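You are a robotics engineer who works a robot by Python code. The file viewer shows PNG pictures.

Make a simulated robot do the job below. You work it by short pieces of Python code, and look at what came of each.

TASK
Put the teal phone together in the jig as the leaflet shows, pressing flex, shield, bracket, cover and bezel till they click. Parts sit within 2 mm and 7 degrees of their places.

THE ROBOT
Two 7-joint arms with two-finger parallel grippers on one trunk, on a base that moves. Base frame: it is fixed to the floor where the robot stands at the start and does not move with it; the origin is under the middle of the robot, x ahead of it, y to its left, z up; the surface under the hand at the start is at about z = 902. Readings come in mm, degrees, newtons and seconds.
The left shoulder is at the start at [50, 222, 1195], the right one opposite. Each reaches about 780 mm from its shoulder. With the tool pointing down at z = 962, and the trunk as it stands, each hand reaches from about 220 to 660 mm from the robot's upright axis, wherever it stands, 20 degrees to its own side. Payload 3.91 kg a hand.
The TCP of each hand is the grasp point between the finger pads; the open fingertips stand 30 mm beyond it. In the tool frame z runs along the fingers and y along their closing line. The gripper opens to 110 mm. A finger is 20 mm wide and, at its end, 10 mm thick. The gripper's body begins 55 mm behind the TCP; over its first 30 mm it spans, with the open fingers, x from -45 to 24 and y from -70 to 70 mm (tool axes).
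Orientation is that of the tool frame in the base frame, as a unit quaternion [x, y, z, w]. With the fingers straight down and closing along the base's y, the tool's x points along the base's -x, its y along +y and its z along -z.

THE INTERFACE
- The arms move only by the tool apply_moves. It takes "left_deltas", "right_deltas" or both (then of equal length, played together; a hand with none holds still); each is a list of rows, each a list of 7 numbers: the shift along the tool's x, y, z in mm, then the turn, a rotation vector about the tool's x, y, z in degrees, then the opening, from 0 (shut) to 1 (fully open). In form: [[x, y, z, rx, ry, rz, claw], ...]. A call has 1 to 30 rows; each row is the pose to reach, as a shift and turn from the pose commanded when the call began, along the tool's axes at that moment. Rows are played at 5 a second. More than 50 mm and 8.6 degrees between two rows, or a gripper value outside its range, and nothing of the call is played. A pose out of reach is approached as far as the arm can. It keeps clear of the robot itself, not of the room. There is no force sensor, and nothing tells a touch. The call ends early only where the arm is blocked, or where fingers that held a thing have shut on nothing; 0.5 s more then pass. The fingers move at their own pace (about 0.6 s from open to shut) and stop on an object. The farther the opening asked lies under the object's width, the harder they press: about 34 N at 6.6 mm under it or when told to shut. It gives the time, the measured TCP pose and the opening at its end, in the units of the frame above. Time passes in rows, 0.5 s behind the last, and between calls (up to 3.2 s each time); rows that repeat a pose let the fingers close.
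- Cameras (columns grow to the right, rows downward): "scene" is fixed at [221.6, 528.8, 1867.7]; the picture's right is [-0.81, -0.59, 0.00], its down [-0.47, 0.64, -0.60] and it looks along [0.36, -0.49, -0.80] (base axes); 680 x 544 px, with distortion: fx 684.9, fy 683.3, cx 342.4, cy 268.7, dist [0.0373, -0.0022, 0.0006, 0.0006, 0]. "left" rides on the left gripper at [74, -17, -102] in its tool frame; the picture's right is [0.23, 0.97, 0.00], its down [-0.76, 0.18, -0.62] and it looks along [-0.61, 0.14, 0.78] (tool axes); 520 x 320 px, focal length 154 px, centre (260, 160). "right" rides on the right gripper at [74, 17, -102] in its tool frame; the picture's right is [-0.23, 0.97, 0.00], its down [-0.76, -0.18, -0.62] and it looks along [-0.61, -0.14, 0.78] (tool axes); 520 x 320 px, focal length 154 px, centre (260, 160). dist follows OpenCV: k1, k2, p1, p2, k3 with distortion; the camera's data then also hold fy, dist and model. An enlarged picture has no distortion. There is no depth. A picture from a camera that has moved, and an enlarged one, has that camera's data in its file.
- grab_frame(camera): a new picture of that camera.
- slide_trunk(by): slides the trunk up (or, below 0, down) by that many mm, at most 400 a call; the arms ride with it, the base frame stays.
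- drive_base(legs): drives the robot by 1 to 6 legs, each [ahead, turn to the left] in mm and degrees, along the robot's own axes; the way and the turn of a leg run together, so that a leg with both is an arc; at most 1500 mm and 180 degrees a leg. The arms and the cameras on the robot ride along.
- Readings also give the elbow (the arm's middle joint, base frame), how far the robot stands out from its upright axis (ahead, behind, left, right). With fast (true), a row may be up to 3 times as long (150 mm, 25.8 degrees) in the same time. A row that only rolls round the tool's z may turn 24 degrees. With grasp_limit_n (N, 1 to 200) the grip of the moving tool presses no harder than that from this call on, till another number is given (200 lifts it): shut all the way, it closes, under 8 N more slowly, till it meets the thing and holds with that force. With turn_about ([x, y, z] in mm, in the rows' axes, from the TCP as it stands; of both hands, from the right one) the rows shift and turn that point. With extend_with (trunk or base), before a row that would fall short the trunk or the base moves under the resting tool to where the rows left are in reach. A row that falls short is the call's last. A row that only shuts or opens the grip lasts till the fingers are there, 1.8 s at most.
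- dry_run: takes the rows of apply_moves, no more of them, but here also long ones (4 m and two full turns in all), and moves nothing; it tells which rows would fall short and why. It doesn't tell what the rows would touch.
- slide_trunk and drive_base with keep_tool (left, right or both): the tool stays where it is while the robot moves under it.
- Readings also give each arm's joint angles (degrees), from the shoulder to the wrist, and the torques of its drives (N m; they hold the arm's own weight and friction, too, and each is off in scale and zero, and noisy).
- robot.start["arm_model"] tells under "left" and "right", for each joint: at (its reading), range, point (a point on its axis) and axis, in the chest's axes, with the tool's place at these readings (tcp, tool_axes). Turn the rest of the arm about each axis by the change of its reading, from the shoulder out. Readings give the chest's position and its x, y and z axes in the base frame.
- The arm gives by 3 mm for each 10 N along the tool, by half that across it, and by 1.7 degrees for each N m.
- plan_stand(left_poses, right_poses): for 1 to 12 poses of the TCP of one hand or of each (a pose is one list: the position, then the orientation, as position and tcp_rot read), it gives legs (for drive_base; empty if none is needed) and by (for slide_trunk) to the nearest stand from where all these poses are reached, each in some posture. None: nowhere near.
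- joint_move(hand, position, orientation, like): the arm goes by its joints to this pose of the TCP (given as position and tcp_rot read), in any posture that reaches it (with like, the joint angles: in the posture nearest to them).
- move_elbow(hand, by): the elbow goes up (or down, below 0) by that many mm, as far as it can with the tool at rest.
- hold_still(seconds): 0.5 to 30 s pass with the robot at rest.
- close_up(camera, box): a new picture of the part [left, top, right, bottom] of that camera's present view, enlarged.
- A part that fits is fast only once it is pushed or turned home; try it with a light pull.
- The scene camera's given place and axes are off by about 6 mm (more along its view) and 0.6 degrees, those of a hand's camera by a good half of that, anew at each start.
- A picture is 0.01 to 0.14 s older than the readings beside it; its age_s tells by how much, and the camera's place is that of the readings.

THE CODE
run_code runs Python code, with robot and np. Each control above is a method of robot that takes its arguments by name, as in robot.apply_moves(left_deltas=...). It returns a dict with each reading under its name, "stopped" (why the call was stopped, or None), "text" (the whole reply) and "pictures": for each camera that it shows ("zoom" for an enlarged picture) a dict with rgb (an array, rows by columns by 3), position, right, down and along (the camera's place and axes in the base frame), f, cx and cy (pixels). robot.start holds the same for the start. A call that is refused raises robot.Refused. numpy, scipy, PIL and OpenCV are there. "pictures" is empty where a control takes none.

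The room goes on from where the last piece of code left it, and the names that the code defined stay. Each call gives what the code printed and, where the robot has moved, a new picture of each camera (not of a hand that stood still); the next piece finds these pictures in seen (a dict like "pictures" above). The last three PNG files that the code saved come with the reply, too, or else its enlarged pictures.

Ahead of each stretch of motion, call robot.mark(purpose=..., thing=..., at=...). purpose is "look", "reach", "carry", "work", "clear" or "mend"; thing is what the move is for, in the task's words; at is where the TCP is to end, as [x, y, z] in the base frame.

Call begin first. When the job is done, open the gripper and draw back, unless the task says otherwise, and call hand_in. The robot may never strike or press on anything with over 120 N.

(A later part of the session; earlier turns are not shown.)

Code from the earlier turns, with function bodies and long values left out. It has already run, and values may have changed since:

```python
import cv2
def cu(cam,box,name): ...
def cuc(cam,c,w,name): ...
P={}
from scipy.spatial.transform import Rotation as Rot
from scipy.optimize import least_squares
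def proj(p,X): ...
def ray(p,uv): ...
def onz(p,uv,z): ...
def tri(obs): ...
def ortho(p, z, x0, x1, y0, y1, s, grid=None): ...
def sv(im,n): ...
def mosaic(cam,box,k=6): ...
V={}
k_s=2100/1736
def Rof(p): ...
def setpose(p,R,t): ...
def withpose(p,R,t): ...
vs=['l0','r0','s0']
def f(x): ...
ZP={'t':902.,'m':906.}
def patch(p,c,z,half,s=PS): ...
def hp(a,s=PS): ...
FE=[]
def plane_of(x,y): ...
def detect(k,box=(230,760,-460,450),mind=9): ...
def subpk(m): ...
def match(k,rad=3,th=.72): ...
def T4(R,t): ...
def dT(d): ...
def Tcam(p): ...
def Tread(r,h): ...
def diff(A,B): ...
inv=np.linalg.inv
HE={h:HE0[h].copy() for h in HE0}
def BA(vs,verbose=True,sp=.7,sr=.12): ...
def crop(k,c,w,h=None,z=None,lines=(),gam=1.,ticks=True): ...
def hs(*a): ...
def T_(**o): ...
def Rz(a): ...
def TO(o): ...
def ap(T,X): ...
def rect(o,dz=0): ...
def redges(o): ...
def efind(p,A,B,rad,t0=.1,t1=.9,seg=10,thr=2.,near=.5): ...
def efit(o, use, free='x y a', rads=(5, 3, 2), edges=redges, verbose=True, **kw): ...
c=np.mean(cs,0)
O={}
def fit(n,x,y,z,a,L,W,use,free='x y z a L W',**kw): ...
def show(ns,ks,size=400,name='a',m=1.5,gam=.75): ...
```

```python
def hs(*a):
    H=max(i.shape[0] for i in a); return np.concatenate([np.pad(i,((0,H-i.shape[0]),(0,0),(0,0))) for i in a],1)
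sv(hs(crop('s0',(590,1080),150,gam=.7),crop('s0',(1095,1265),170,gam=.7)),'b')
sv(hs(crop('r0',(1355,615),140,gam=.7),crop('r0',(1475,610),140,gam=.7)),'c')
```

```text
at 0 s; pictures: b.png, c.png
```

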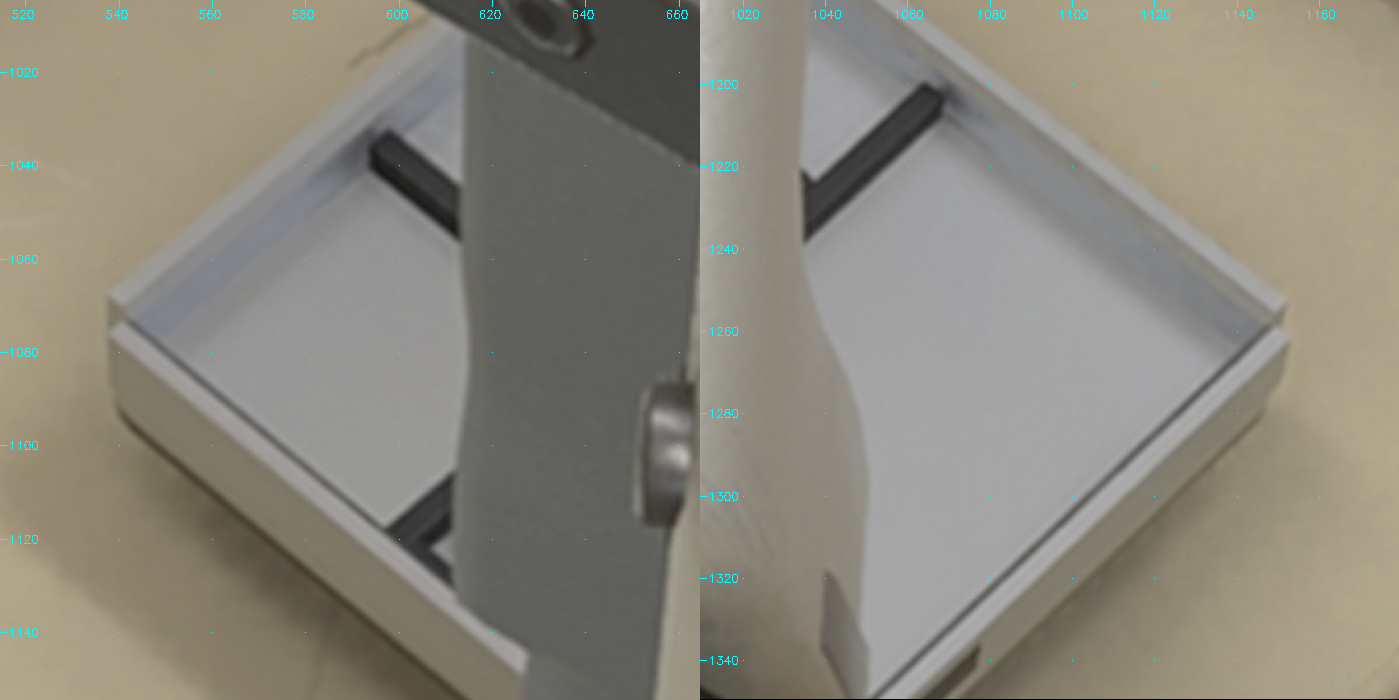

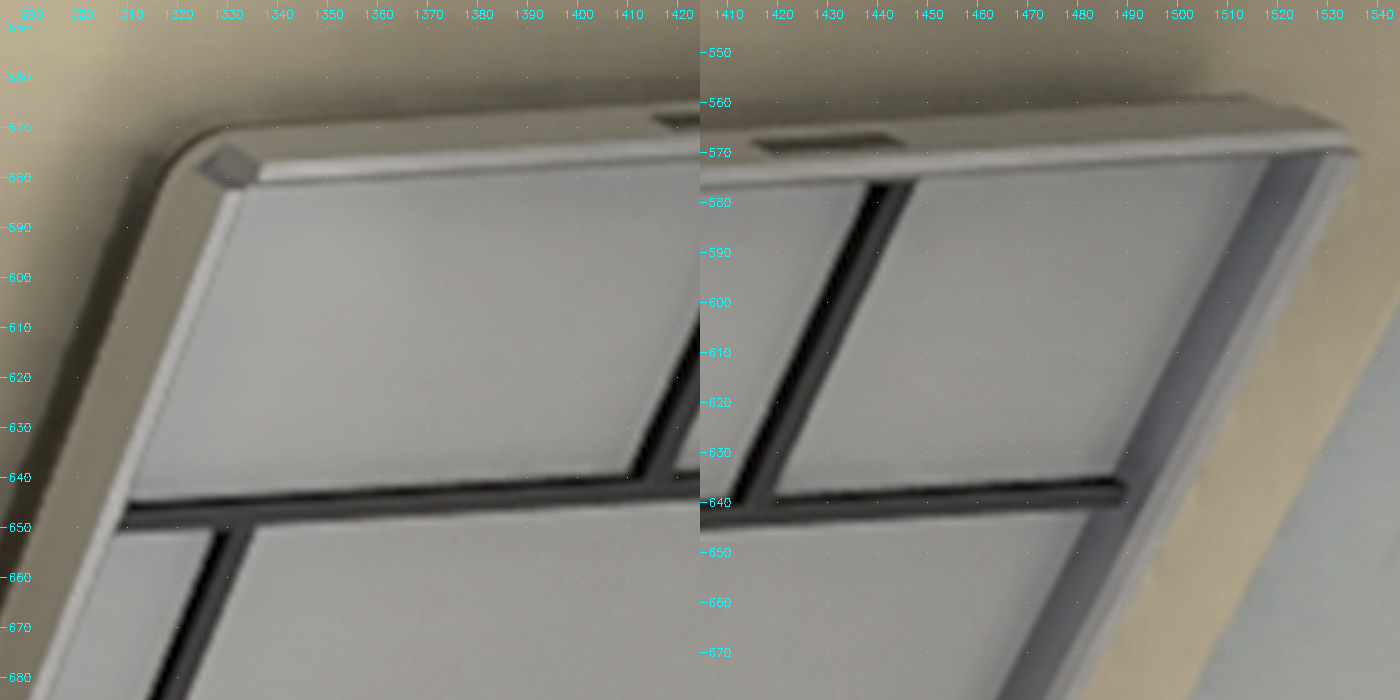

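```python
T_(l0=(1304.5,772.3),s0=(537.5,1068)); T_(l0=(1186,282.5),s0=(1152,1252.5),r0=(1328.5,582.5))
print('rib top'); T_(l0=(1262,749.5),s0=(593.5,1035.5)); T_(l0=(1222,398),r0=(1335.5,649.5)); T_(l0=(1183,380),s0=(1064.5,1199.5))
print('floor'); T_(l0=(1306.5,763),s0=(553,1078))
fit('frame',512.9,-21,923.5,-9.2,162,76,{'l0':[('F',.1,.6),('R',.3,.9)],'r0':[('L',.1,.7)],'s0':[('F',.05,.3),('R',.8,.97)]},rads=(2,2,1.5))
fr=O['frame']
def lortho(k,o,z,L,W,s,lines=(),gam=.8,grid=5):
    # local ortho picture: up=+u, left=+v
    us=L[1]-(np.arange(int((L[1]-L[0])*s))+.5)/s; ws=W[1]-(np.arange(int((W[1]-W[0])*s))+.5)/s
    U,Wv=np.meshgrid(us,ws,indexing='ij'); T=TO({**o,'z':z,'rx':0,'ry':0})
    uv=proj(V[k],ap(T,np.stack([U,Wv,0*U],-1))).astype(np.float32)
    im=cv2.remap(V[k]['rgb'],uv[...,0],uv[...,1],cv2.INTER_CUBIC); im=(255*(im/255.)**gam).astype(np.uint8)
    for Ln in lines:
        col=(255,0,0)
        if isinstance(Ln,tuple): Ln,col=Ln
        q=ap(inv(T),onz(V[k],proj(V[k],np.array(Ln,float)),z)); q=np.round((np.c_[(W[1]-q[:,1])*s,(L[1]-q[:,0])*s]-.5)*16).astype(np.int32)
        cv2.polylines(im,[q],False,col,1,cv2.LINE_AA,4)
    for u in range(int(np.ceil(L[0]/grid))*grid,int(L[1]),grid):
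        r=int((L[1]-u)*s); cv2.putText(im,str(u),(0,r+4),0,.38,(0,255,255),1)
        for w in range(int(np.ceil(W[0]/grid))*grid,int(W[1]),grid): cv2.circle(im,(int((W[1]-w)*s),r),1,(0,255,255),-1)
    for w in range(int(np.ceil(W[0]/grid))*grid,int(W[1]),grid): cv2.putText(im,str(w),(int((W[1]-w)*s)-10,12),0,.38,(0,255,255),1)
    return im
sv(hs(lortho('l0',fr,920,(-86,86),(-43,43),7),lortho('r0',fr,920,(-86,86),(-43,43),7),lortho('s0',fr,920,(-86,86),(-43,43),7)),'a')
```

```text
[598.17   1.65 924.13] [0.01 0.01]
[428.53 -45.92 923.94] [0.04 0.09 0.06]
rib top
[592.71 -17.72 921.7 ] [0.11 0.11]
[459.77 -35.36 920.65] [0.05 0.05]
[457.32 -48.53 920.88] [0.02 0.02]
floor
[592.27   2.64 925.72] [0.18 0.18]
frame {'x': 512.51, 'y': -21.45, 'z': 924.23, 'a': -9.24, 'L': 161.84, 'W': 74.98}
    l0.F:9/0.1/0.1 l0.R:27/0.0/0.0 r0.L:23/0.0/0.1 s0.F:6/-0.0/0.0 s0.R:9/0.0/0.0
at 0 s; pictures: a.png
```

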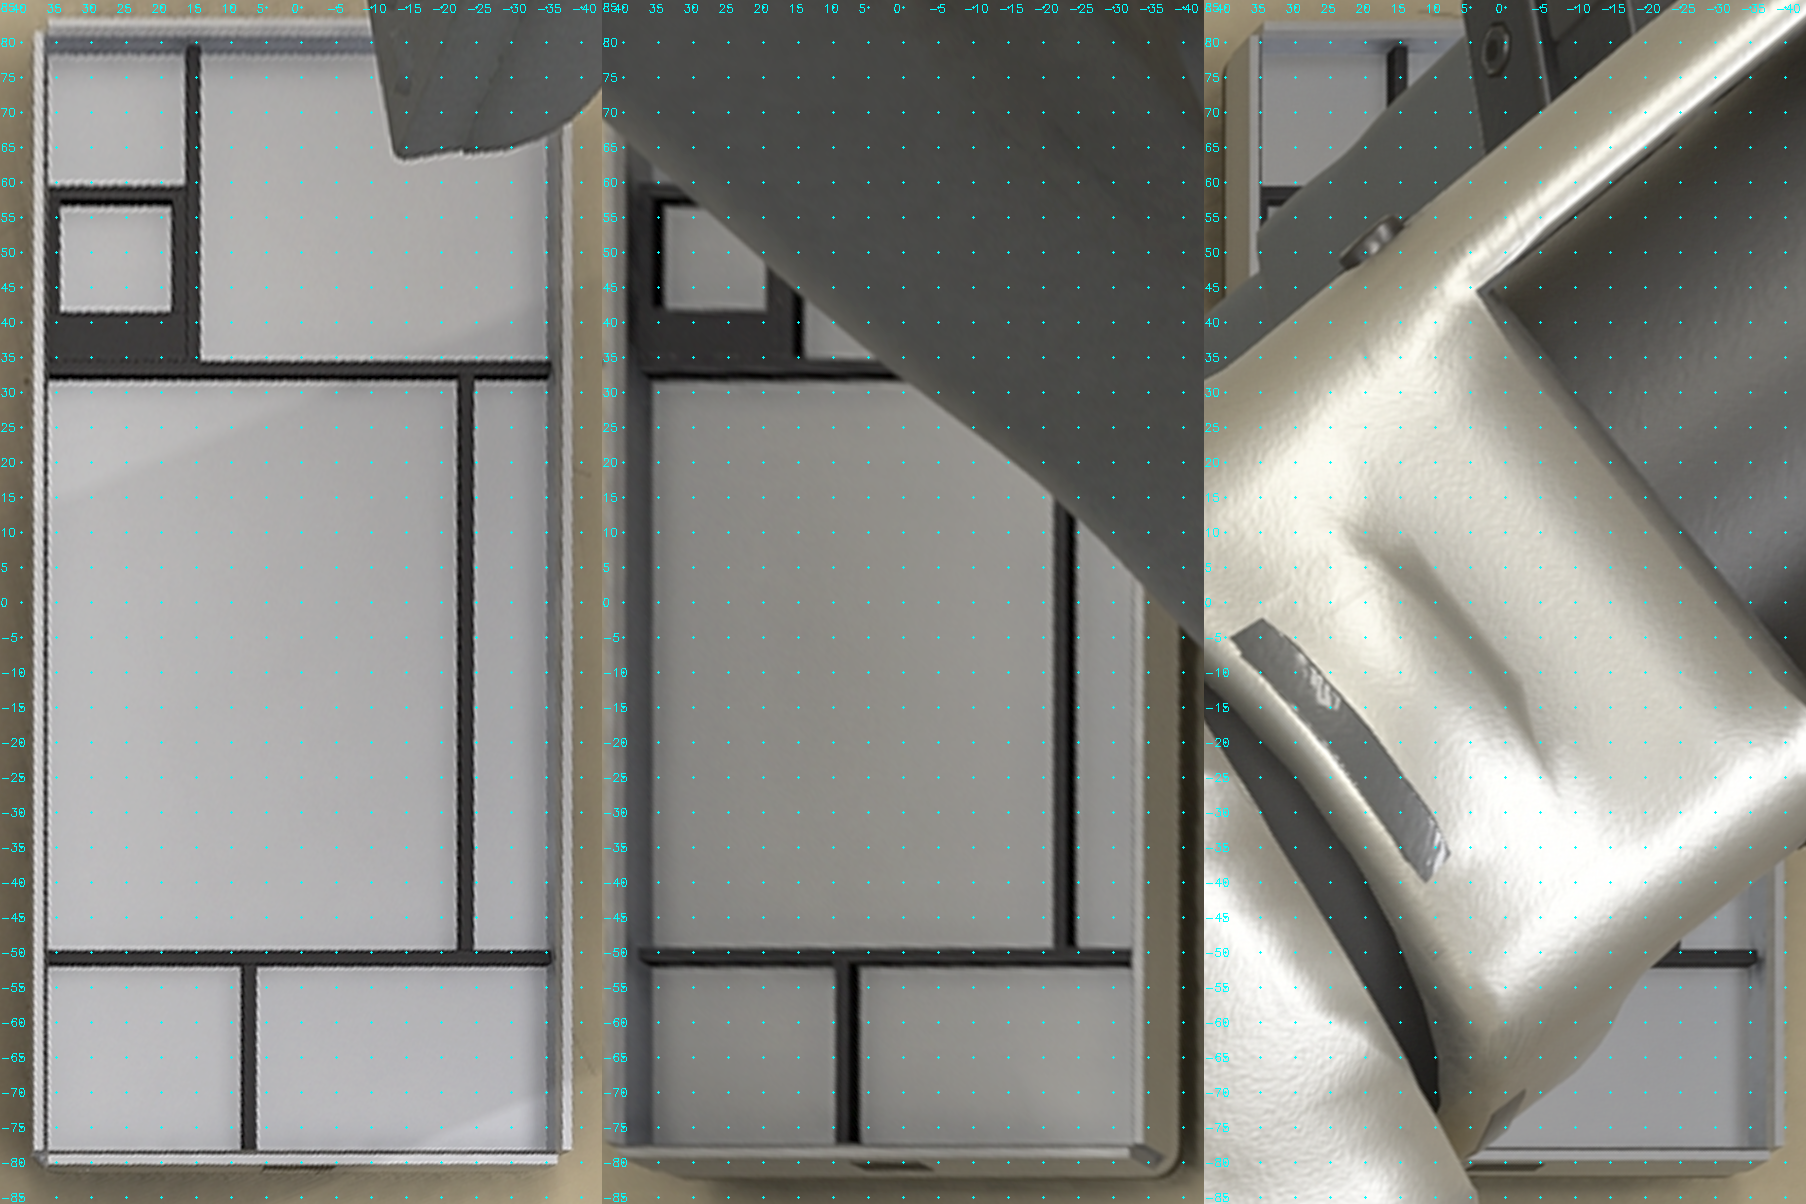

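```python
RD=Rot.from_quat([0,1,0,0]).as_matrix()
def TP(x,y,z,a): return T4(Rz(a)@RD,[x,y,z])
def pl(T): return [float(v) for v in np.r_[T[:3,3],Rot.from_matrix(T[:3,:3]).as_quat()]]
J=dict(x=445.05,y=203.0,z=926,a=-9.35)
def jp(u,v,z=0): return ap(TO({**J,'z':0}),[u,v,z])
rp=[TP(659,-415,938,-8),TP(653,-43,946,-9),TP(546,-414,938,0),TP(*jp(60,26,964),-9),TP(*jp(-58,22,964),-9),TP(*jp(-65,-14,964),81),TP(*jp(-65,0,964),-99),TP(515,-331,938,5),TP(415,-285,938,-27)]
print(robot.plan_stand(right_poses=[pl(T) for T in rp])['text'])
print(robot.plan_stand(right_poses=[pl(T) for T in rp[1:]])['text'])
print(robot.plan_stand(right_poses=[pl(T) for T in rp[2:]])['text'])
P['x']=cuc('scene',(590,470),180,'a')
```

```text
legs: [[0.0, 45.0], [106.1, 0.0], [0.0, -15.0]]
by: 0.0
legs: [[0.0, 45.0], [106.1, 0.0], [0.0, -15.0]]
by: 0.0
legs: [[0.0, 45.0], [106.1, 0.0], [0.0, -15.0]]
by: 0.0
at 0 s; pictures: scene, a.png
```

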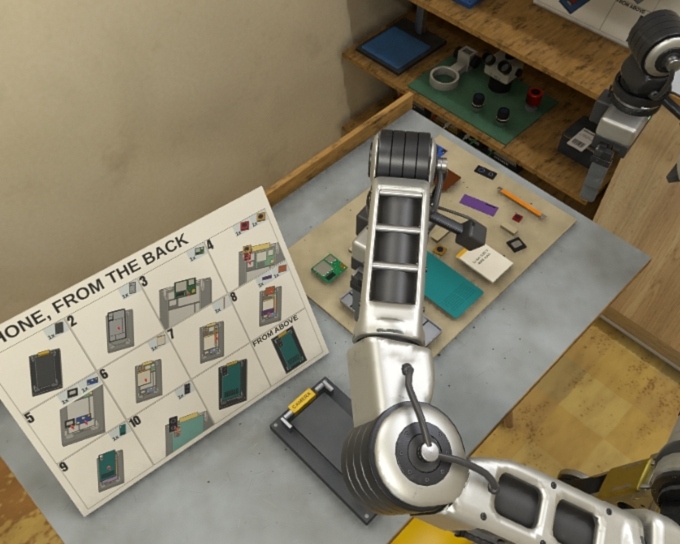

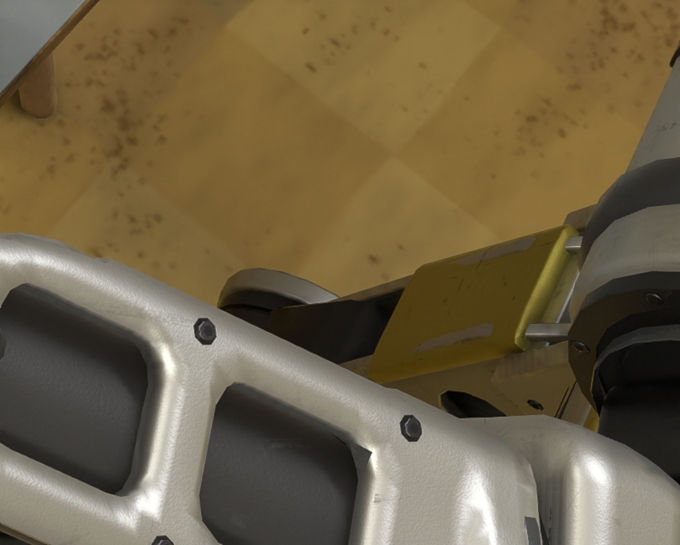

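```python
p=P['x']
for uv in [(420,268),(565,227),(340,298),(372,375),(590,207)]:
    print(uv,[np.round(onz(p,uv,z)[:2]).tolist() for z in (300,600,900,1000,1100,1200)])
print('wheel',onz(p,(220,300),100),'leg',onz(p,(38,110),0))
AM=robot.start['arm_model']
def fk(h,q,allp=False):
    m=AM[h]; T=np.eye(4); ps=[]
    for i in range(7):
        a=np.array(m['axis'][i]); a=a/np.linalg.norm(a); pt=np.array(m['point'][i]); ps.append(ap(T,pt))
        R=Rot.from_rotvec(a*np.radians(q[i]-m['at'][i])).as_matrix(); T=T@T4(R,pt-R@pt)
    u,_,vt=np.linalg.svd(np.array(m['tool_axes']).T); Tt=T@T4(u@vt,m['tcp'])
    return (Tt,np.array(ps)) if allp else Tt
def ik(h,T,q0,w=.02):
    rg=np.array(AM[h]['range']); q0=np.clip(q0,rg[:,0]+1.1,rg[:,1]-1.1)
    s=least_squares(lambda q:np.r_[diff(fk(h,q),T)*[1,1,1,5,5,5],(q-q0)*w],q0,bounds=(rg[:,0]+1,rg[:,1]-1))
    return s.x,np.abs(s.fun[:6]).max()
def stand(d,t):
    th=np.radians(t); return T4(Rz(t),[d*np.sin(th)/th,d*(1-np.cos(th))/th,1195])
for d,t in [(100,15),(100,25),(110,30),(130,20)]:
    Tc=stand(d,t); print(d,t,np.round(ap(Tc,[50,-222,0])))
    for T in rp:
        q,e=ik('right',inv(Tc)@T,np.array(AM['right']['at'])); print('   ',np.round(T[:2,3]),np.round(q),round(e,1),np.round(ap(Tc,fk('right',q,True)[1][3])))
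```

```text
(420, 268) [[68.0, -325.0], [98.0, -161.0], [127.0, 2.0], [137.0, 56.0], [147.0, 111.0], [156.0, 165.0]]
(565, 227) [[6.0, -403.0], [47.0, -225.0], [88.0, -46.0], [102.0, 13.0], [116.0, 72.0], [130.0, 132.0]]
(340, 298) [[101.0, -278.0], [124.0, -124.0], [147.0, 31.0], [155.0, 82.0], [162.0, 134.0], [170.0, 185.0]]
(372, 375) [[65.0, -245.0], [95.0, -97.0], [125.0, 51.0], [135.0, 101.0], [145.0, 150.0], [155.0, 199.0]]
(590, 207) [[-2.0, -425.0], [41.0, -243.0], [83.0, -60.0], [98.0, 1.0], [112.0, 62.0], [126.0, 123.0]]
wheel [ 151.78  -330.517  100.   ] leg [ 325.583 -433.604   -0.   ]
100 15 [ 205. -188. 1195.]
    [ 659. -415.] [ -58.  118.   21.   66.  -57.   62. -170.] 0.0 [ 400. -406. 1256.]
    [653. -43.] [ -65.  146.   43.   91.  -67.   56. -114.] 23.1 [ 473. -277. 1289.]
    [ 546. -414.] [ -37.   78.   34.   98. -100.   87. -164.] 0.0 [ 265. -477. 1146.]
    [508. 219.] [-65. 146.  62. 116. -78.  52. -80.] 153.3 [ 472. -274. 1295.]
    [391. 234.] [-65. 146.  66. 128. -81.  51. -67.] 176.4 [ 472. -274. 1296.]
    [379. 200.] [ -65.  146.   66.  131.  -81.   52. -155.] 153.5 [ 472. -274. 1296.]
    [381. 214.] [-65. 146.  66. 130. -81.  52.  25.] 163.1 [ 472. -274. 1296.]
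    [ 515. -331.] [ -11.  114.  -21.  115.  -79.   52. -151.] 0.0 [ 315. -444. 1303.]
    [ 415. -285.] [ -3. 123. -35. 139. -94.  41. -97.] 0.0 [ 294. -430. 1346.]
100 25 [ 236. -159. 1195.]
    [ 659. -415.] [ -18.  100.  -10.   71.  -70.   67. -169.] 0.0 [ 391. -411. 1235.]
    [653. -43.] [ -58.  144.   26.   92.  -57.   50. -117.] 0.0 [ 504. -217. 1312.]
    [ 546. -414.] [ -54.   61.   59.  100. -106.   95. -170.] 0.0 [ 259. -443. 1109.]
    [508. 219.] [-65. 146.  59. 112. -77.  55. -75.] 96.1 [ 515. -197. 1294.]
    [391. 234.] [-65. 146.  64. 126. -81.  54. -60.] 126.7 [ 514. -196. 1295.]
    [379. 200.] [ -65.  146.   63.  129.  -82.   55. -147.] 107.0 [ 514. -196. 1295.]
    [381. 214.] [-65. 146.  64. 128. -81.  55.  32.] 115.6 [ 514. -196. 1295.]
    [ 515. -331.] [ -53.   58.   55.  118. -107.   96. -159.] 0.0 [ 250. -442. 1101.]
    [ 415. -285.] [   6.  134.  -62.  142.  -95.   26. -102.] 0.0 [ 323. -369. 1388.]
110 30 [ 259. -139. 1195.]
    [ 659. -415.] [ -44.   73.   48.   75. -102.   90. -169.] 0.0 [ 370. -410. 1135.]
    [653. -43.] [ -51.  136.   20.   99.  -63.   50. -113.] 0.0 [ 519. -225. 1316.]
    [ 546. -414.] [ -65.   53.   69.  102. -105.   93. -171.] 5.1 [ 259. -428. 1120.]
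    [508. 219.] [-65. 146.  57. 112. -77.  57. -72.] 68.8 [ 541. -153. 1293.]
    [391. 234.] [-65. 146.  63. 126. -81.  56. -55.] 103.2 [ 540. -152. 1295.]
    [379. 200.] [ -65.  146.   62.  130.  -83.   57. -142.] 85.6 [ 540. -152. 1295.]
    [381. 214.] [-65. 146.  62. 129. -82.  56.  37.] 93.4 [ 540. -152. 1295.]
    [ 515. -331.] [ -61.   49.   65.  120. -108.   97. -163.] 0.0 [ 242. -421. 1098.]
    [ 415. -285.] [  12.  138.  -77.  143.  -97.   21. -106.] 0.3 [ 334. -344. 1398.]
130 20 [ 250. -169. 1195.]
    [ 659. -415.] [   4.   83.   -8.   78.  -96.   85. -163.] 0.0 [ 373. -439. 1156.]
    [653. -43.] [ -61.  146.   35.   95.  -64.   53. -111.] 0.0 [ 520. -238. 1302.]
    [ 546. -414.] [ -51.   63.   55.  105. -106.   95. -168.] 0.0 [ 261. -455. 1110.]
    [508. 219.] [-65. 146.  62. 118. -79.  54. -74.] 123.7 [ 525. -231. 1295.]
    [391. 234.] [-65. 146.  66. 130. -81.  52. -60.] 154.0 [ 524. -231. 1296.]
    [379. 200.] [ -65.  146.   65.  133.  -82.   54. -147.] 133.2 [ 524. -231. 1296.]
    [381. 214.] [-65. 146.  66. 132. -82.  53.  32.] 142.1 [ 524. -231. 1296.]
    [ 515. -331.] [ -51.   61.   51.  122. -107.   96. -156.] 0.0 [ 255. -453. 1104.]
    [ 415. -285.] [   4.  131.  -56.  143.  -96.   29. -101.] 6.6 [ 329. -391. 1379.]
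at 0 s; pictures: none, as the robot has not moved
```

```python
rp2=rp+[TP(659,-415,938,-98),TP(513,-21,948,-9),TP(519,-194,940,-91),TP(442,-343,940,0),TP(452,-376,946,-9),TP(600,-348,946,-9),TP(442,-214,949,-9)]
for d,t in [(90,25),(100,25),(100,30)]:
    Tc=stand(d,t); print(d,t,np.round(ap(Tc,[50,-222,0])))
    for T in rp2:
        q,e=ik('right',inv(Tc)@T,np.array([85,40,-85,100,-85,80,-130.])); print('   ',np.round(T[:2,3]),np.round(q),round(e,1),np.round(ap(Tc,fk('right',q,True)[1][3])))
```

```text
90 25 [ 226. -161. 1195.]
    [ 659. -415.] [  78.   88.  -91.   69.  -85.   77. -167.] 0.0 [ 377. -418. 1189.]
    [653. -43.] [  83.   53.  -91.   89.  -94.   83. -110.] 0.0 [ 497. -284. 1171.]
    [ 546. -414.] [  78.  110.  -95.   98.  -88.   73. -167.] 0.0 [ 272. -455. 1210.]
    [508. 219.] [ 86.  11. -93.  80. -93.  86. -77.] 0.0 [ 509.  -69. 1174.]
    [391. 234.] [ 85.   4. -93.  94. -95.  87. -56.] 0.0 [ 495.  -35. 1170.]
    [379. 200.] [  87.    9.  -95.  104.  -94.   86. -141.] 0.0 [ 506.  -58. 1177.]
    [381. 214.] [  80.    7.  -88.  100. -100.   93.   37.] 0.0 [ 498.  -50. 1144.]
    [ 515. -331.] [  77.  111.  -94.  117.  -93.   73. -154.] 0.0 [ 269. -456. 1214.]
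    [ 415. -285.] [  75.  123.  -99.  141. -102.   70. -109.] 0.0 [ 206. -456. 1230.]
    [ 659. -415.] [ 78.  88. -92.  69. -85.  77. -77.] 0.0 [ 377. -418. 1189.]
    [513. -21.] [ 81.  58. -91. 121. -99.  85. -83.] 0.0 [ 485. -307. 1167.]
    [ 519. -194.] [ 78.  92. -92. 126. -98.  78. -29.] 0.0 [ 361. -427. 1192.]
    [ 442. -343.] [  75.  125.  -97.  129.  -96.   69. -151.] 0.0 [ 197. -455. 1233.]
    [ 452. -376.] [  77.  126.  -96.  122.  -93.   71. -150.] 0.0 [ 191. -455. 1230.]
    [ 600. -348.] [  79.   98.  -92.   96.  -90.   77. -148.] 0.0 [ 333. -439. 1199.]
    [ 442. -214.] [  77.  106.  -94.  142. -101.   77. -109.] 0.0 [ 293. -451. 1208.]
100 25 [ 236. -159. 1195.]
    [ 659. -415.] [  78.   90.  -92.   71.  -85.   77. -167.] 0.0 [ 377. -422. 1191.]
    [653. -43.] [  83.   54.  -91.   92.  -94.   83. -108.] 0.0 [ 504. -288. 1171.]
    [ 546. -414.] [  78.  112.  -96.  100.  -88.   73. -167.] 0.0 [ 273. -454. 1212.]
    [508. 219.] [ 86.  11. -93.  82. -93.  86. -75.] 0.0 [ 520.  -69. 1174.]
    [391. 234.] [ 85.   3. -93.  95. -95.  87. -54.] 0.0 [ 504.  -31. 1169.]
    [379. 200.] [  87.    8.  -95.  105.  -94.   86. -139.] 0.0 [ 515.  -54. 1177.]
    [381. 214.] [  79.    6.  -88.  101. -100.   93.   39.] 0.0 [ 507.  -46. 1141.]
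    [ 515. -331.] [  77.  113.  -95.  118.  -94.   72. -154.] 0.0 [ 269. -454. 1216.]
    [ 415. -285.] [  75.  126. -100.  142. -102.   69. -110.] 0.0 [ 205. -453. 1233.]
    [ 659. -415.] [ 78.  90. -92.  71. -85.  77. -77.] 0.0 [ 377. -421. 1191.]
    [513. -21.] [ 80.  59. -91. 123. -99.  85. -81.] 0.0 [ 493. -308. 1166.]
    [ 519. -194.] [ 78.  94. -93. 128. -99.  78. -29.] 0.0 [ 363. -429. 1194.]
    [ 442. -343.] [  75.  127.  -98.  130.  -96.   69. -152.] 0.0 [ 196. -452. 1236.]
    [ 452. -376.] [  76.  128.  -97.  124.  -93.   71. -151.] 0.0 [ 191. -451. 1233.]
    [ 600. -348.] [  79.  100.  -92.   98.  -90.   77. -148.] 0.0 [ 334. -440. 1200.]
    [ 442. -214.] [  78.  108.  -95.  143. -101.   77. -110.] 1.8 [ 295. -451. 1208.]
100 30 [ 250. -142. 1195.]
    [ 659. -415.] [  79.   98.  -94.   72.  -83.   75. -169.] 0.0 [ 379. -411. 1198.]
    [653. -43.] [  82.   63.  -91.   97.  -94.   83. -107.] 0.0 [ 508. -290. 1174.]
    [ 546. -414.] [  79.  120.  -98.  100.  -87.   72. -171.] 0.0 [ 273. -438. 1218.]
    [508. 219.] [ 86.  19. -92.  89. -94.  86. -71.] 0.0 [ 538.  -68. 1173.]
    [391. 234.] [ 85.  10. -92. 101. -96.  88. -50.] 0.0 [ 522.  -23. 1167.]
    [379. 200.] [  87.   15.  -95.  110.  -95.   86. -135.] 0.0 [ 531.  -44. 1176.]
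    [381. 214.] [  78.   13.  -87.  107. -101.   94.   42.] 0.0 [ 523.  -37. 1137.]
    [ 515. -331.] [  76.  121.  -97.  119.  -93.   70. -158.] 0.0 [ 265. -438. 1226.]
    [ 415. -285.] [  73.  135. -102.  142. -102.   66. -115.] 0.0 [ 196. -431. 1247.]
    [ 659. -415.] [ 78.  98. -94.  72. -83.  75. -79.] 0.0 [ 379. -411. 1199.]
    [513. -21.] [  80.   67.  -91.  127. -100.   84.  -80.] 0.0 [ 497. -307. 1170.]
    [ 519. -194.] [ 78. 103. -95. 130. -99.  76. -31.] 0.0 [ 356. -421. 1203.]
    [ 442. -343.] [  74.  136. -100.  130.  -95.   66. -156.] 0.0 [ 193. -430. 1248.]
    [ 452. -376.] [  76.  137.  -99.  123.  -92.   69. -155.] 0.0 [ 189. -430. 1242.]
    [ 600. -348.] [  79.  108.  -93.   99.  -89.   75. -150.] 0.0 [ 332. -428. 1208.]
    [ 442. -214.] [  79.  118.  -99.  143. -101.   75. -115.] 5.9 [ 282. -438. 1215.]
at 0 s; pictures: none, as the robot has not moved
```

```python
a=mosaic('scene',[340,0,680,400],k=2.5); b=mosaic('right',[0,0,260,320],k=3)
for q,k in((a,'s0'),(b,'r0')): setpose(q,Rof(V[k]),V[k]['position'])
V['sa']=a; V['rb']=b
sv(hs(crop(a,(425,500),850,1000,z=1),crop(b,(390,480),780,960,z=1)),'a')
```

```text
at 0 s; pictures: a.png
```

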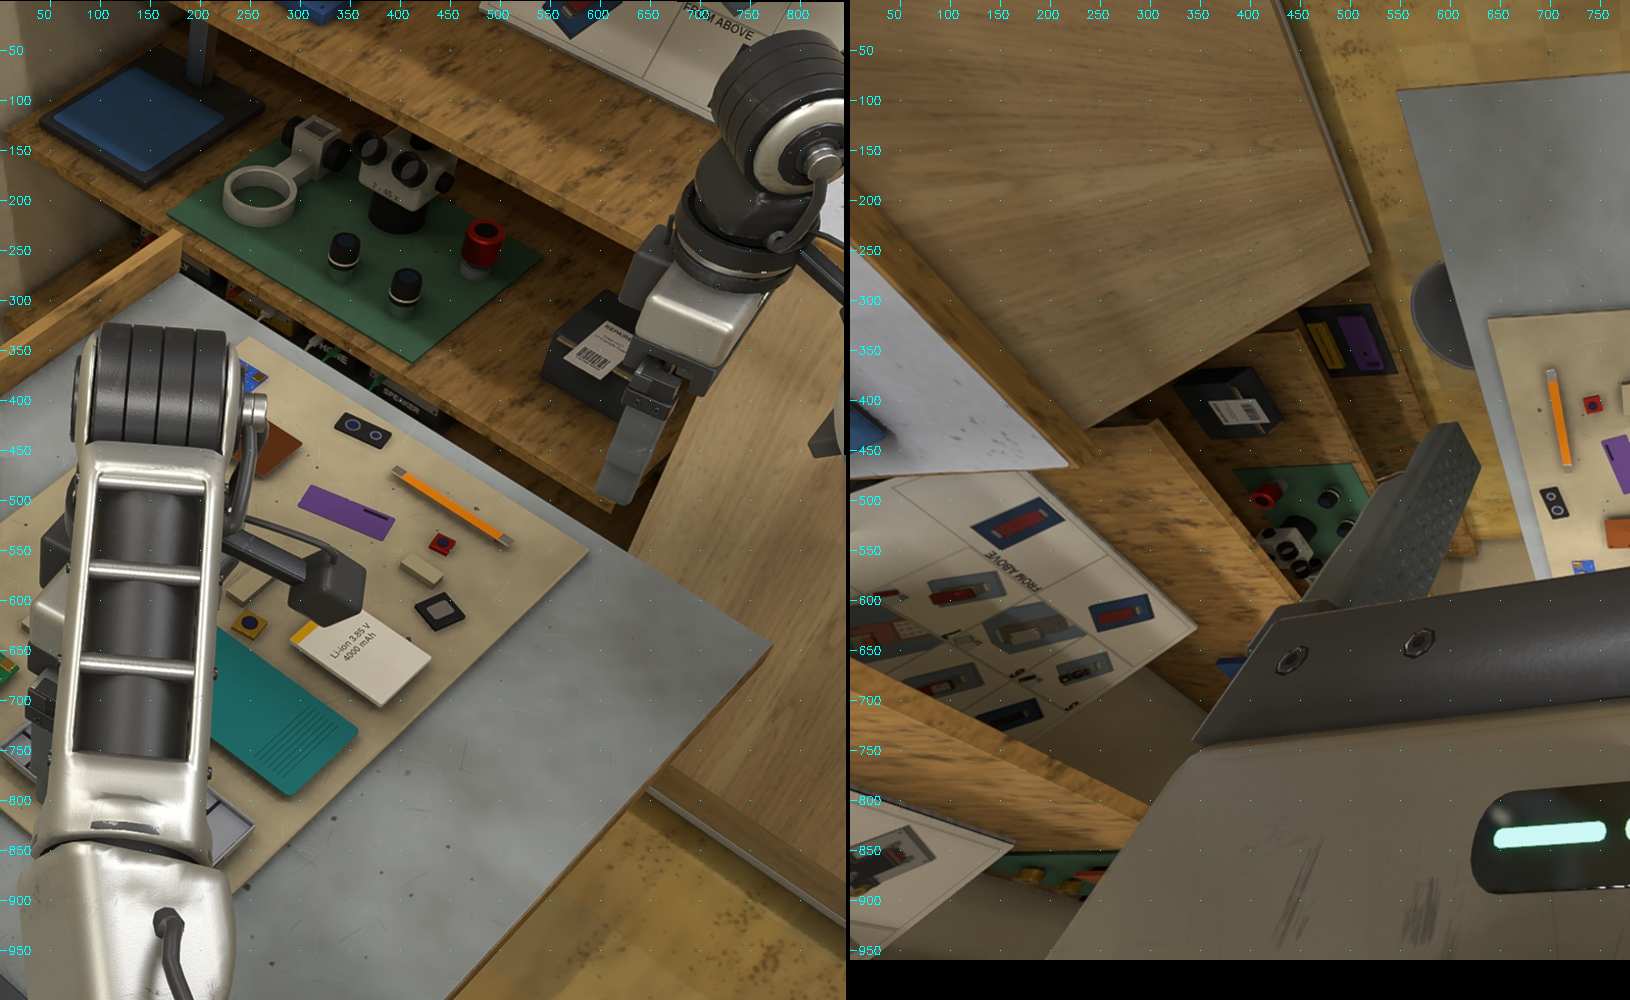

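```python
T_(sa=(612,505),rb=(445,331)); T_(sa=(413,362),rb=(503,464))
print(onz(V['rb'],(520,255),0),onz(V['sa'],(650,790),0),onz(V['sa'],(845,920),0))
def Ttool(k): return Tcam(V[k])@inv(HE[V[k]['cam']])
def fing(k,w,dz=30):
    T=Ttool(k); L=[]
    for s in(1,-1):
        y0,y1=s*w/2,s*(w/2+10)
        L.append(ap(T,[[10,y0,dz],[10,y1,dz],[-10,y1,dz],[-10,y0,dz],[10,y0,dz]]))
        L.append(ap(T,[[10,y0,-20],[10,y0,dz]])); L.append(ap(T,[[-10,y0,-20],[-10,y0,dz]]))
    return L
sv(hs(crop('r0',(260,890),300,lines=fing('r0',110),gam=.6),crop('r0',(1110,730),300,lines=fing('r0',110),gam=.6)),'a')
sv(hs(crop('l0',(1120,790),300,lines=fing('l0',110),gam=.6),crop('l0',(1950,940),300,lines=fing('l0',110),gam=.6)),'b')
P['x']=cuc('scene',(592,170),100,'c')
```

```text
[ 421.68 -938.89  434.5 ] [0.46 0.46]
[ 705.23 -992.76  456.87] [0.49 0.49]
[ 379.564 -971.669    0.   ] [ 239.813 -945.053    0.   ] [ -30.923 -905.209    0.   ]
at 0 s; pictures: a.png, b.png, c.png
```

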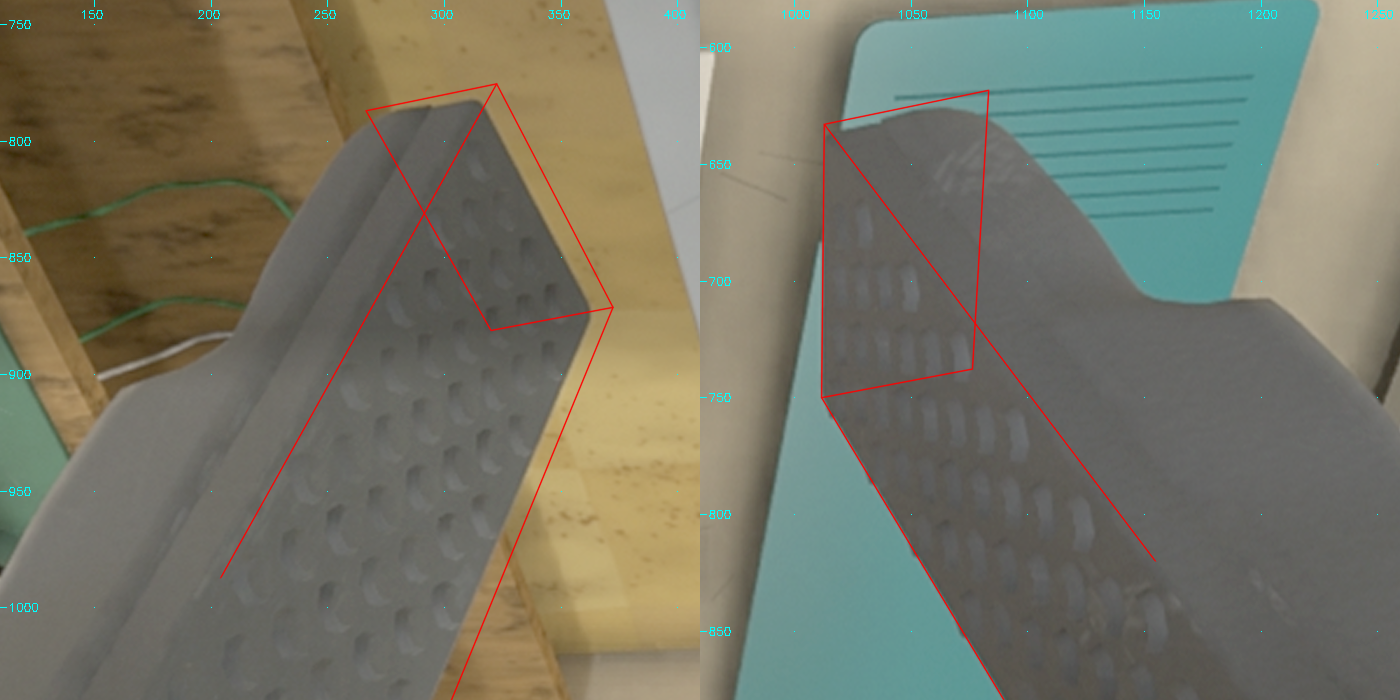

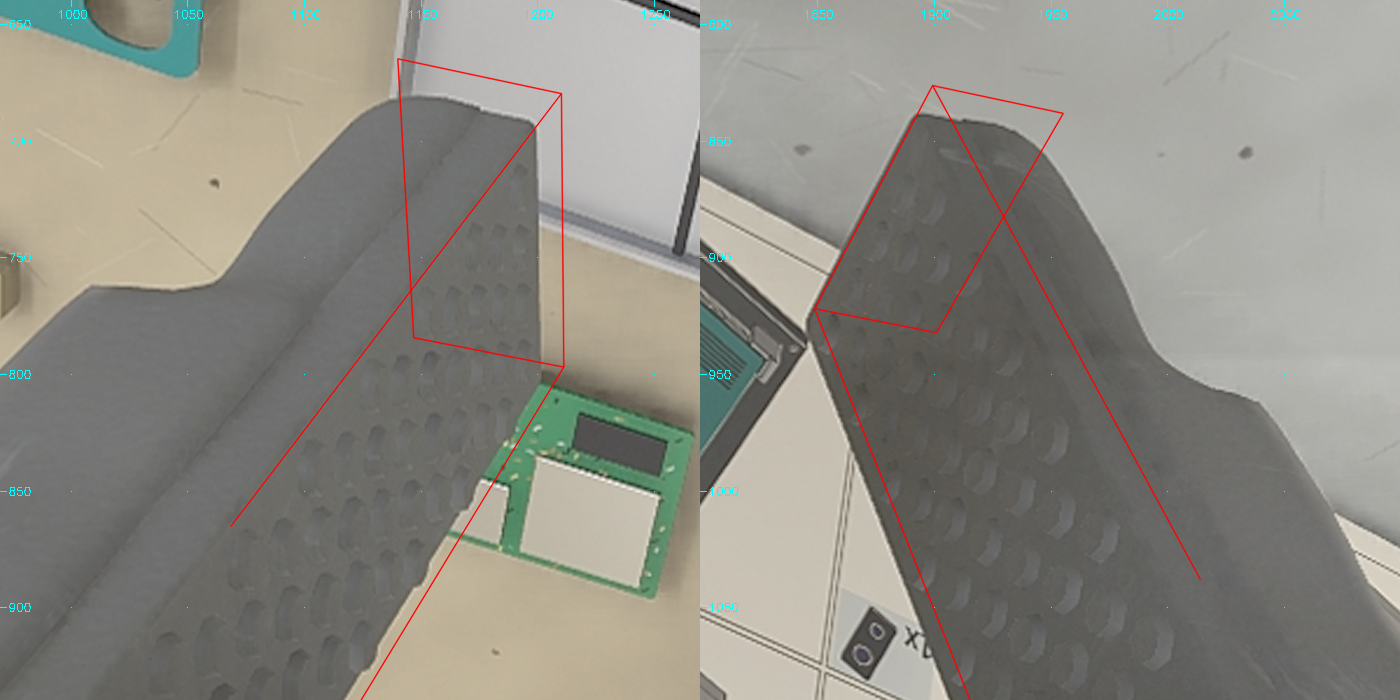

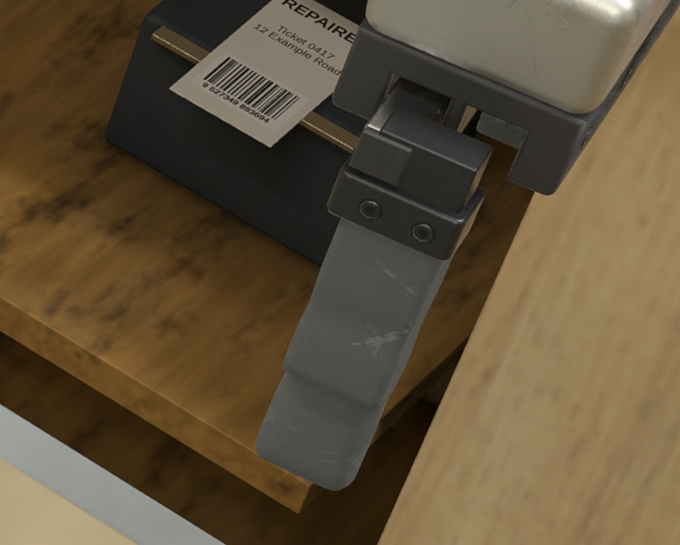

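```python
LAST={}
def rep(r,hands=('right',)):
    LAST.update({k:v for k,v in r.items() if k not in('pictures','text')})
    print('t',r.get('clock'),'stopped',r['stopped'],'chest',r.get('chest position'))
    for h in hands:
        if h+'_position' in r:
            T=Tread(r,h); e=Rot.from_matrix(T[:3,:3]@RD.T).as_euler('xyz',degrees=True)
            print(h,r[h+'_position'],np.round(e,2),'w',r[h+'_gripper_width'],'q',r[h+'_joint angles'],'tq',r[h+'_joint torques'])
robot.mark(purpose='reach',thing='phone frame',at=[475,-67,1173])
r=robot.drive_base(legs=[[55,30]])
print(r['text']); rep(r,('left','right'))
```

```text
clock: 2.2
left_position: [409.9, 312.6, 1194.3]
left_tcp_rot: [-0.252, 0.968, 0.0, 0.001]
left_gripper_width: 110.1
left_joint angles: [115.0, 23.2, -90.2, 81.4, -68.4, 102.7, -119.3]
left_joint torques: [13.28, 0.08, 6.34, -3.16, -0.14, -0.09, -0.1]
left_elbow: [161.3, 442.9, 1315.8]
right_position: [471.6, -75.1, 1172.3]
right_tcp_rot: [-0.25, 0.968, 0.0, 0.0]
right_gripper_width: 110.0
right_joint angles: [-8.7, 126.0, 28.3, 120.1, -51.0, 85.5, -139.4]
right_joint torques: [6.03, 4.22, 4.94, -2.38, -0.07, 0.0, 0.0]
right_elbow: [359.6, -338.9, 1371.5]
trunk travel left (down, up): [-437.0, 45.0]
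robot x, y, heading: [52.9, 15.6, 28.8]
stands out: [505.0, 293.0, 382.0, 532.0]
chest position: [52.8, 12.8, 1196.3]
chest axes: [[0.8735, 0.4869, 0.0], [-0.4869, 0.8735, -0.0002], [-0.0001, 0.0002, 1.0]]
t 2.2 stopped None chest [52.8, 12.8, 1196.3]
left [409.9, 312.6, 1194.3] [-0.03 -0.11 29.18] w 110.1 q [115.0, 23.2, -90.2, 81.4, -68.4, 102.7, -119.3] tq [13.28, 0.08, 6.34, -3.16, -0.14, -0.09, -0.1]
right [471.6, -75.1, 1172.3] [ 0.    0.   28.96] w 110.0 q [-8.7, 126.0, 28.3, 120.1, -51.0, 85.5, -139.4] tq [6.03, 4.22, 4.94, -2.38, -0.07, 0.0, 0.0]
at 2 s; pictures: scene, right, left
```

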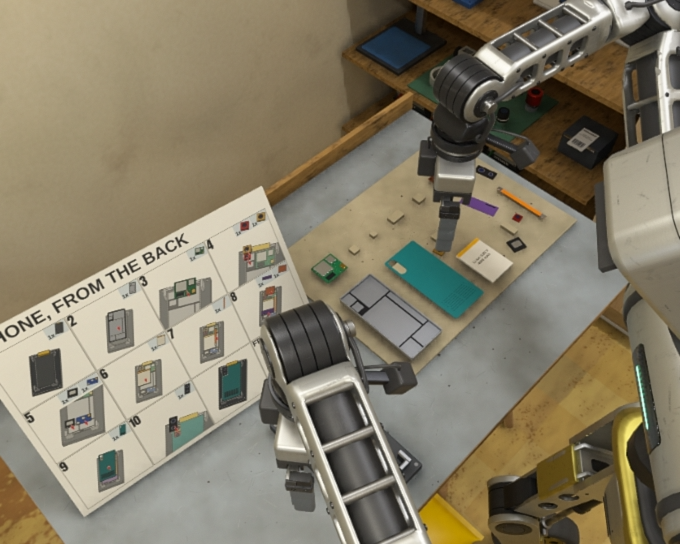

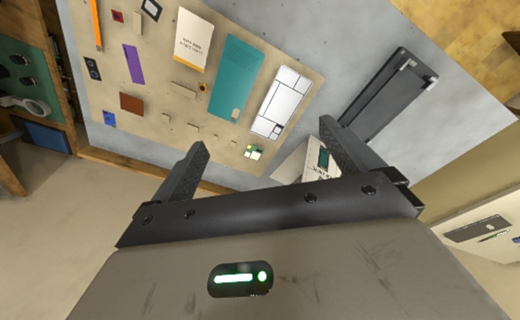

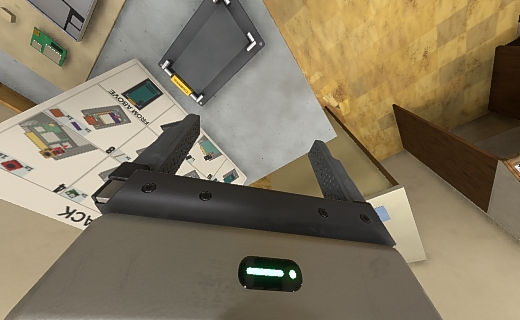

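```python
def pnp(k,prior=None,verbose=True):
    p=V[k]; fs=[F for F in FE if k in F['obs'] and F['ref']!=k and F.get('good',True)]
    X=np.array([[*F['xy'],ZP[F['pl']]] for F in fs]).reshape(-1,3); uv=np.array([F['obs'][k] for F in fs]).reshape(-1,2); T0=Tcam(p)
    def ps(d): return T4(dT(d)[:3,:3]@T0[:3,:3],T0[:3,3]+d[:3])
    def fun(d):
        T=ps(d); return np.r_[(proj(withpose(p,T[:3,:3],T[:3,3]),X)-uv).ravel(),d*[.03,.03,.03,.1,.1,.1]]
    d=np.zeros(6)
    for fsq in(4,1,.35): d=least_squares(fun,d,loss='cauchy',f_scale=fsq).x
    T=ps(d); setpose(p,T[:3,:3],T[:3,3]); e=np.linalg.norm(fun(d)[:-6].reshape(-1,2),axis=1)
    if verbose: print(k,'pnp n',len(fs),'med',np.round(np.median(e),2),'inl',(e<1).sum())
def pe(T): return np.round(np.r_[T[:3,3],Rot.from_matrix(T[:3,:3]@RD.T).as_euler('xyz',degrees=True)],2)
CMD={}
def snap(k,cam,box,loc=True,kz=6):
    p=V[k]=mosaic(cam,box,kz); p['nom']=(Rof(p),p['position'].copy())
    if cam=='scene':
        setpose(p,Rof(V['s0']),V['s0']['position']); return
    p['tool']=Tread(LAST,cam); p['w']=LAST[cam+'_gripper_width']; p['cmd']=CMD.get(cam); p['q']=LAST[cam+'_joint angles']
    T=p['tool']@HE[cam]; setpose(p,T[:3,:3],T[:3,3])
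    if loc:
        match(k,rad=5); pnp(k,verbose=False); match(k,rad=1.6); pnp(k)
        print('  seen',pe(Ttool(k)),'-read',np.round(diff(Ttool(k),p['tool']),2),'' if p['cmd'] is None else '-cmd '+str(np.round(diff(Ttool(k),p['cmd']),2)))
snap('r1','right',[50,0,480,160]); snap('l1','left',[0,0,344,160]); snap('s1','scene',[290,130,600,400])
print(detect('r1'),detect('l1'),detect('s1'))
vs=['l0','r0','s0','l1','r1','s1']
for k in vs: print(k,match(k,rad=2))
BA(vs)
```

```text
r1 pnp n 109 med 0.14 inl 105
  seen [ 473.12  -75.34 1173.05   -0.01   -0.05   29.06] -read [ 1.52 -0.24  0.75  0.01 -0.05  0.1 ] 
l1 pnp n 61 med 0.12 inl 61
  seen [ 408.85  310.62 1194.38   -0.02    0.04   29.22] -read [-1.05 -1.98  0.08 -0.07  0.13  0.04] 
102 46 74
l0 27
r0 93
s0 105
l1 63
r1 119
s1 93
it 7 ZP {'t': np.float64(901.6872990511745), 'm': np.float64(907.7243701241446)} nf 243
left HE [ 1.09  1.86 -0.6   0.28 -0.35  0.16]
right HE [-0.21 -0.56 -0.07  0.04  0.25 -0.36]
l0 198 med 0.12 out 4 [ 0.76 -0.47 -0.51  0.   -0.14 -0.  ]
r0 148 med 0.11 out 3 [-0.65 -0.06 -0.21  0.02  0.09  0.  ]
s0 113 med 0.12 out 5 [-1.94 -1.88  1.11  0.16  0.24 -0.51]
l1 73 med 0.07 out 0 [-0.37 -0.94 -0.03 -0.02  0.08  0.06]
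r1 136 med 0.1 out 5 [ 1.14  0.14  0.5   0.01 -0.01  0.07]
s1 108 med 0.12 out 11 [-1.29 -1.94  1.52  0.17  0.27 -0.53]
at 2 s; pictures: 157_zoom.png, 158_zoom.png, 159_zoom.png
```

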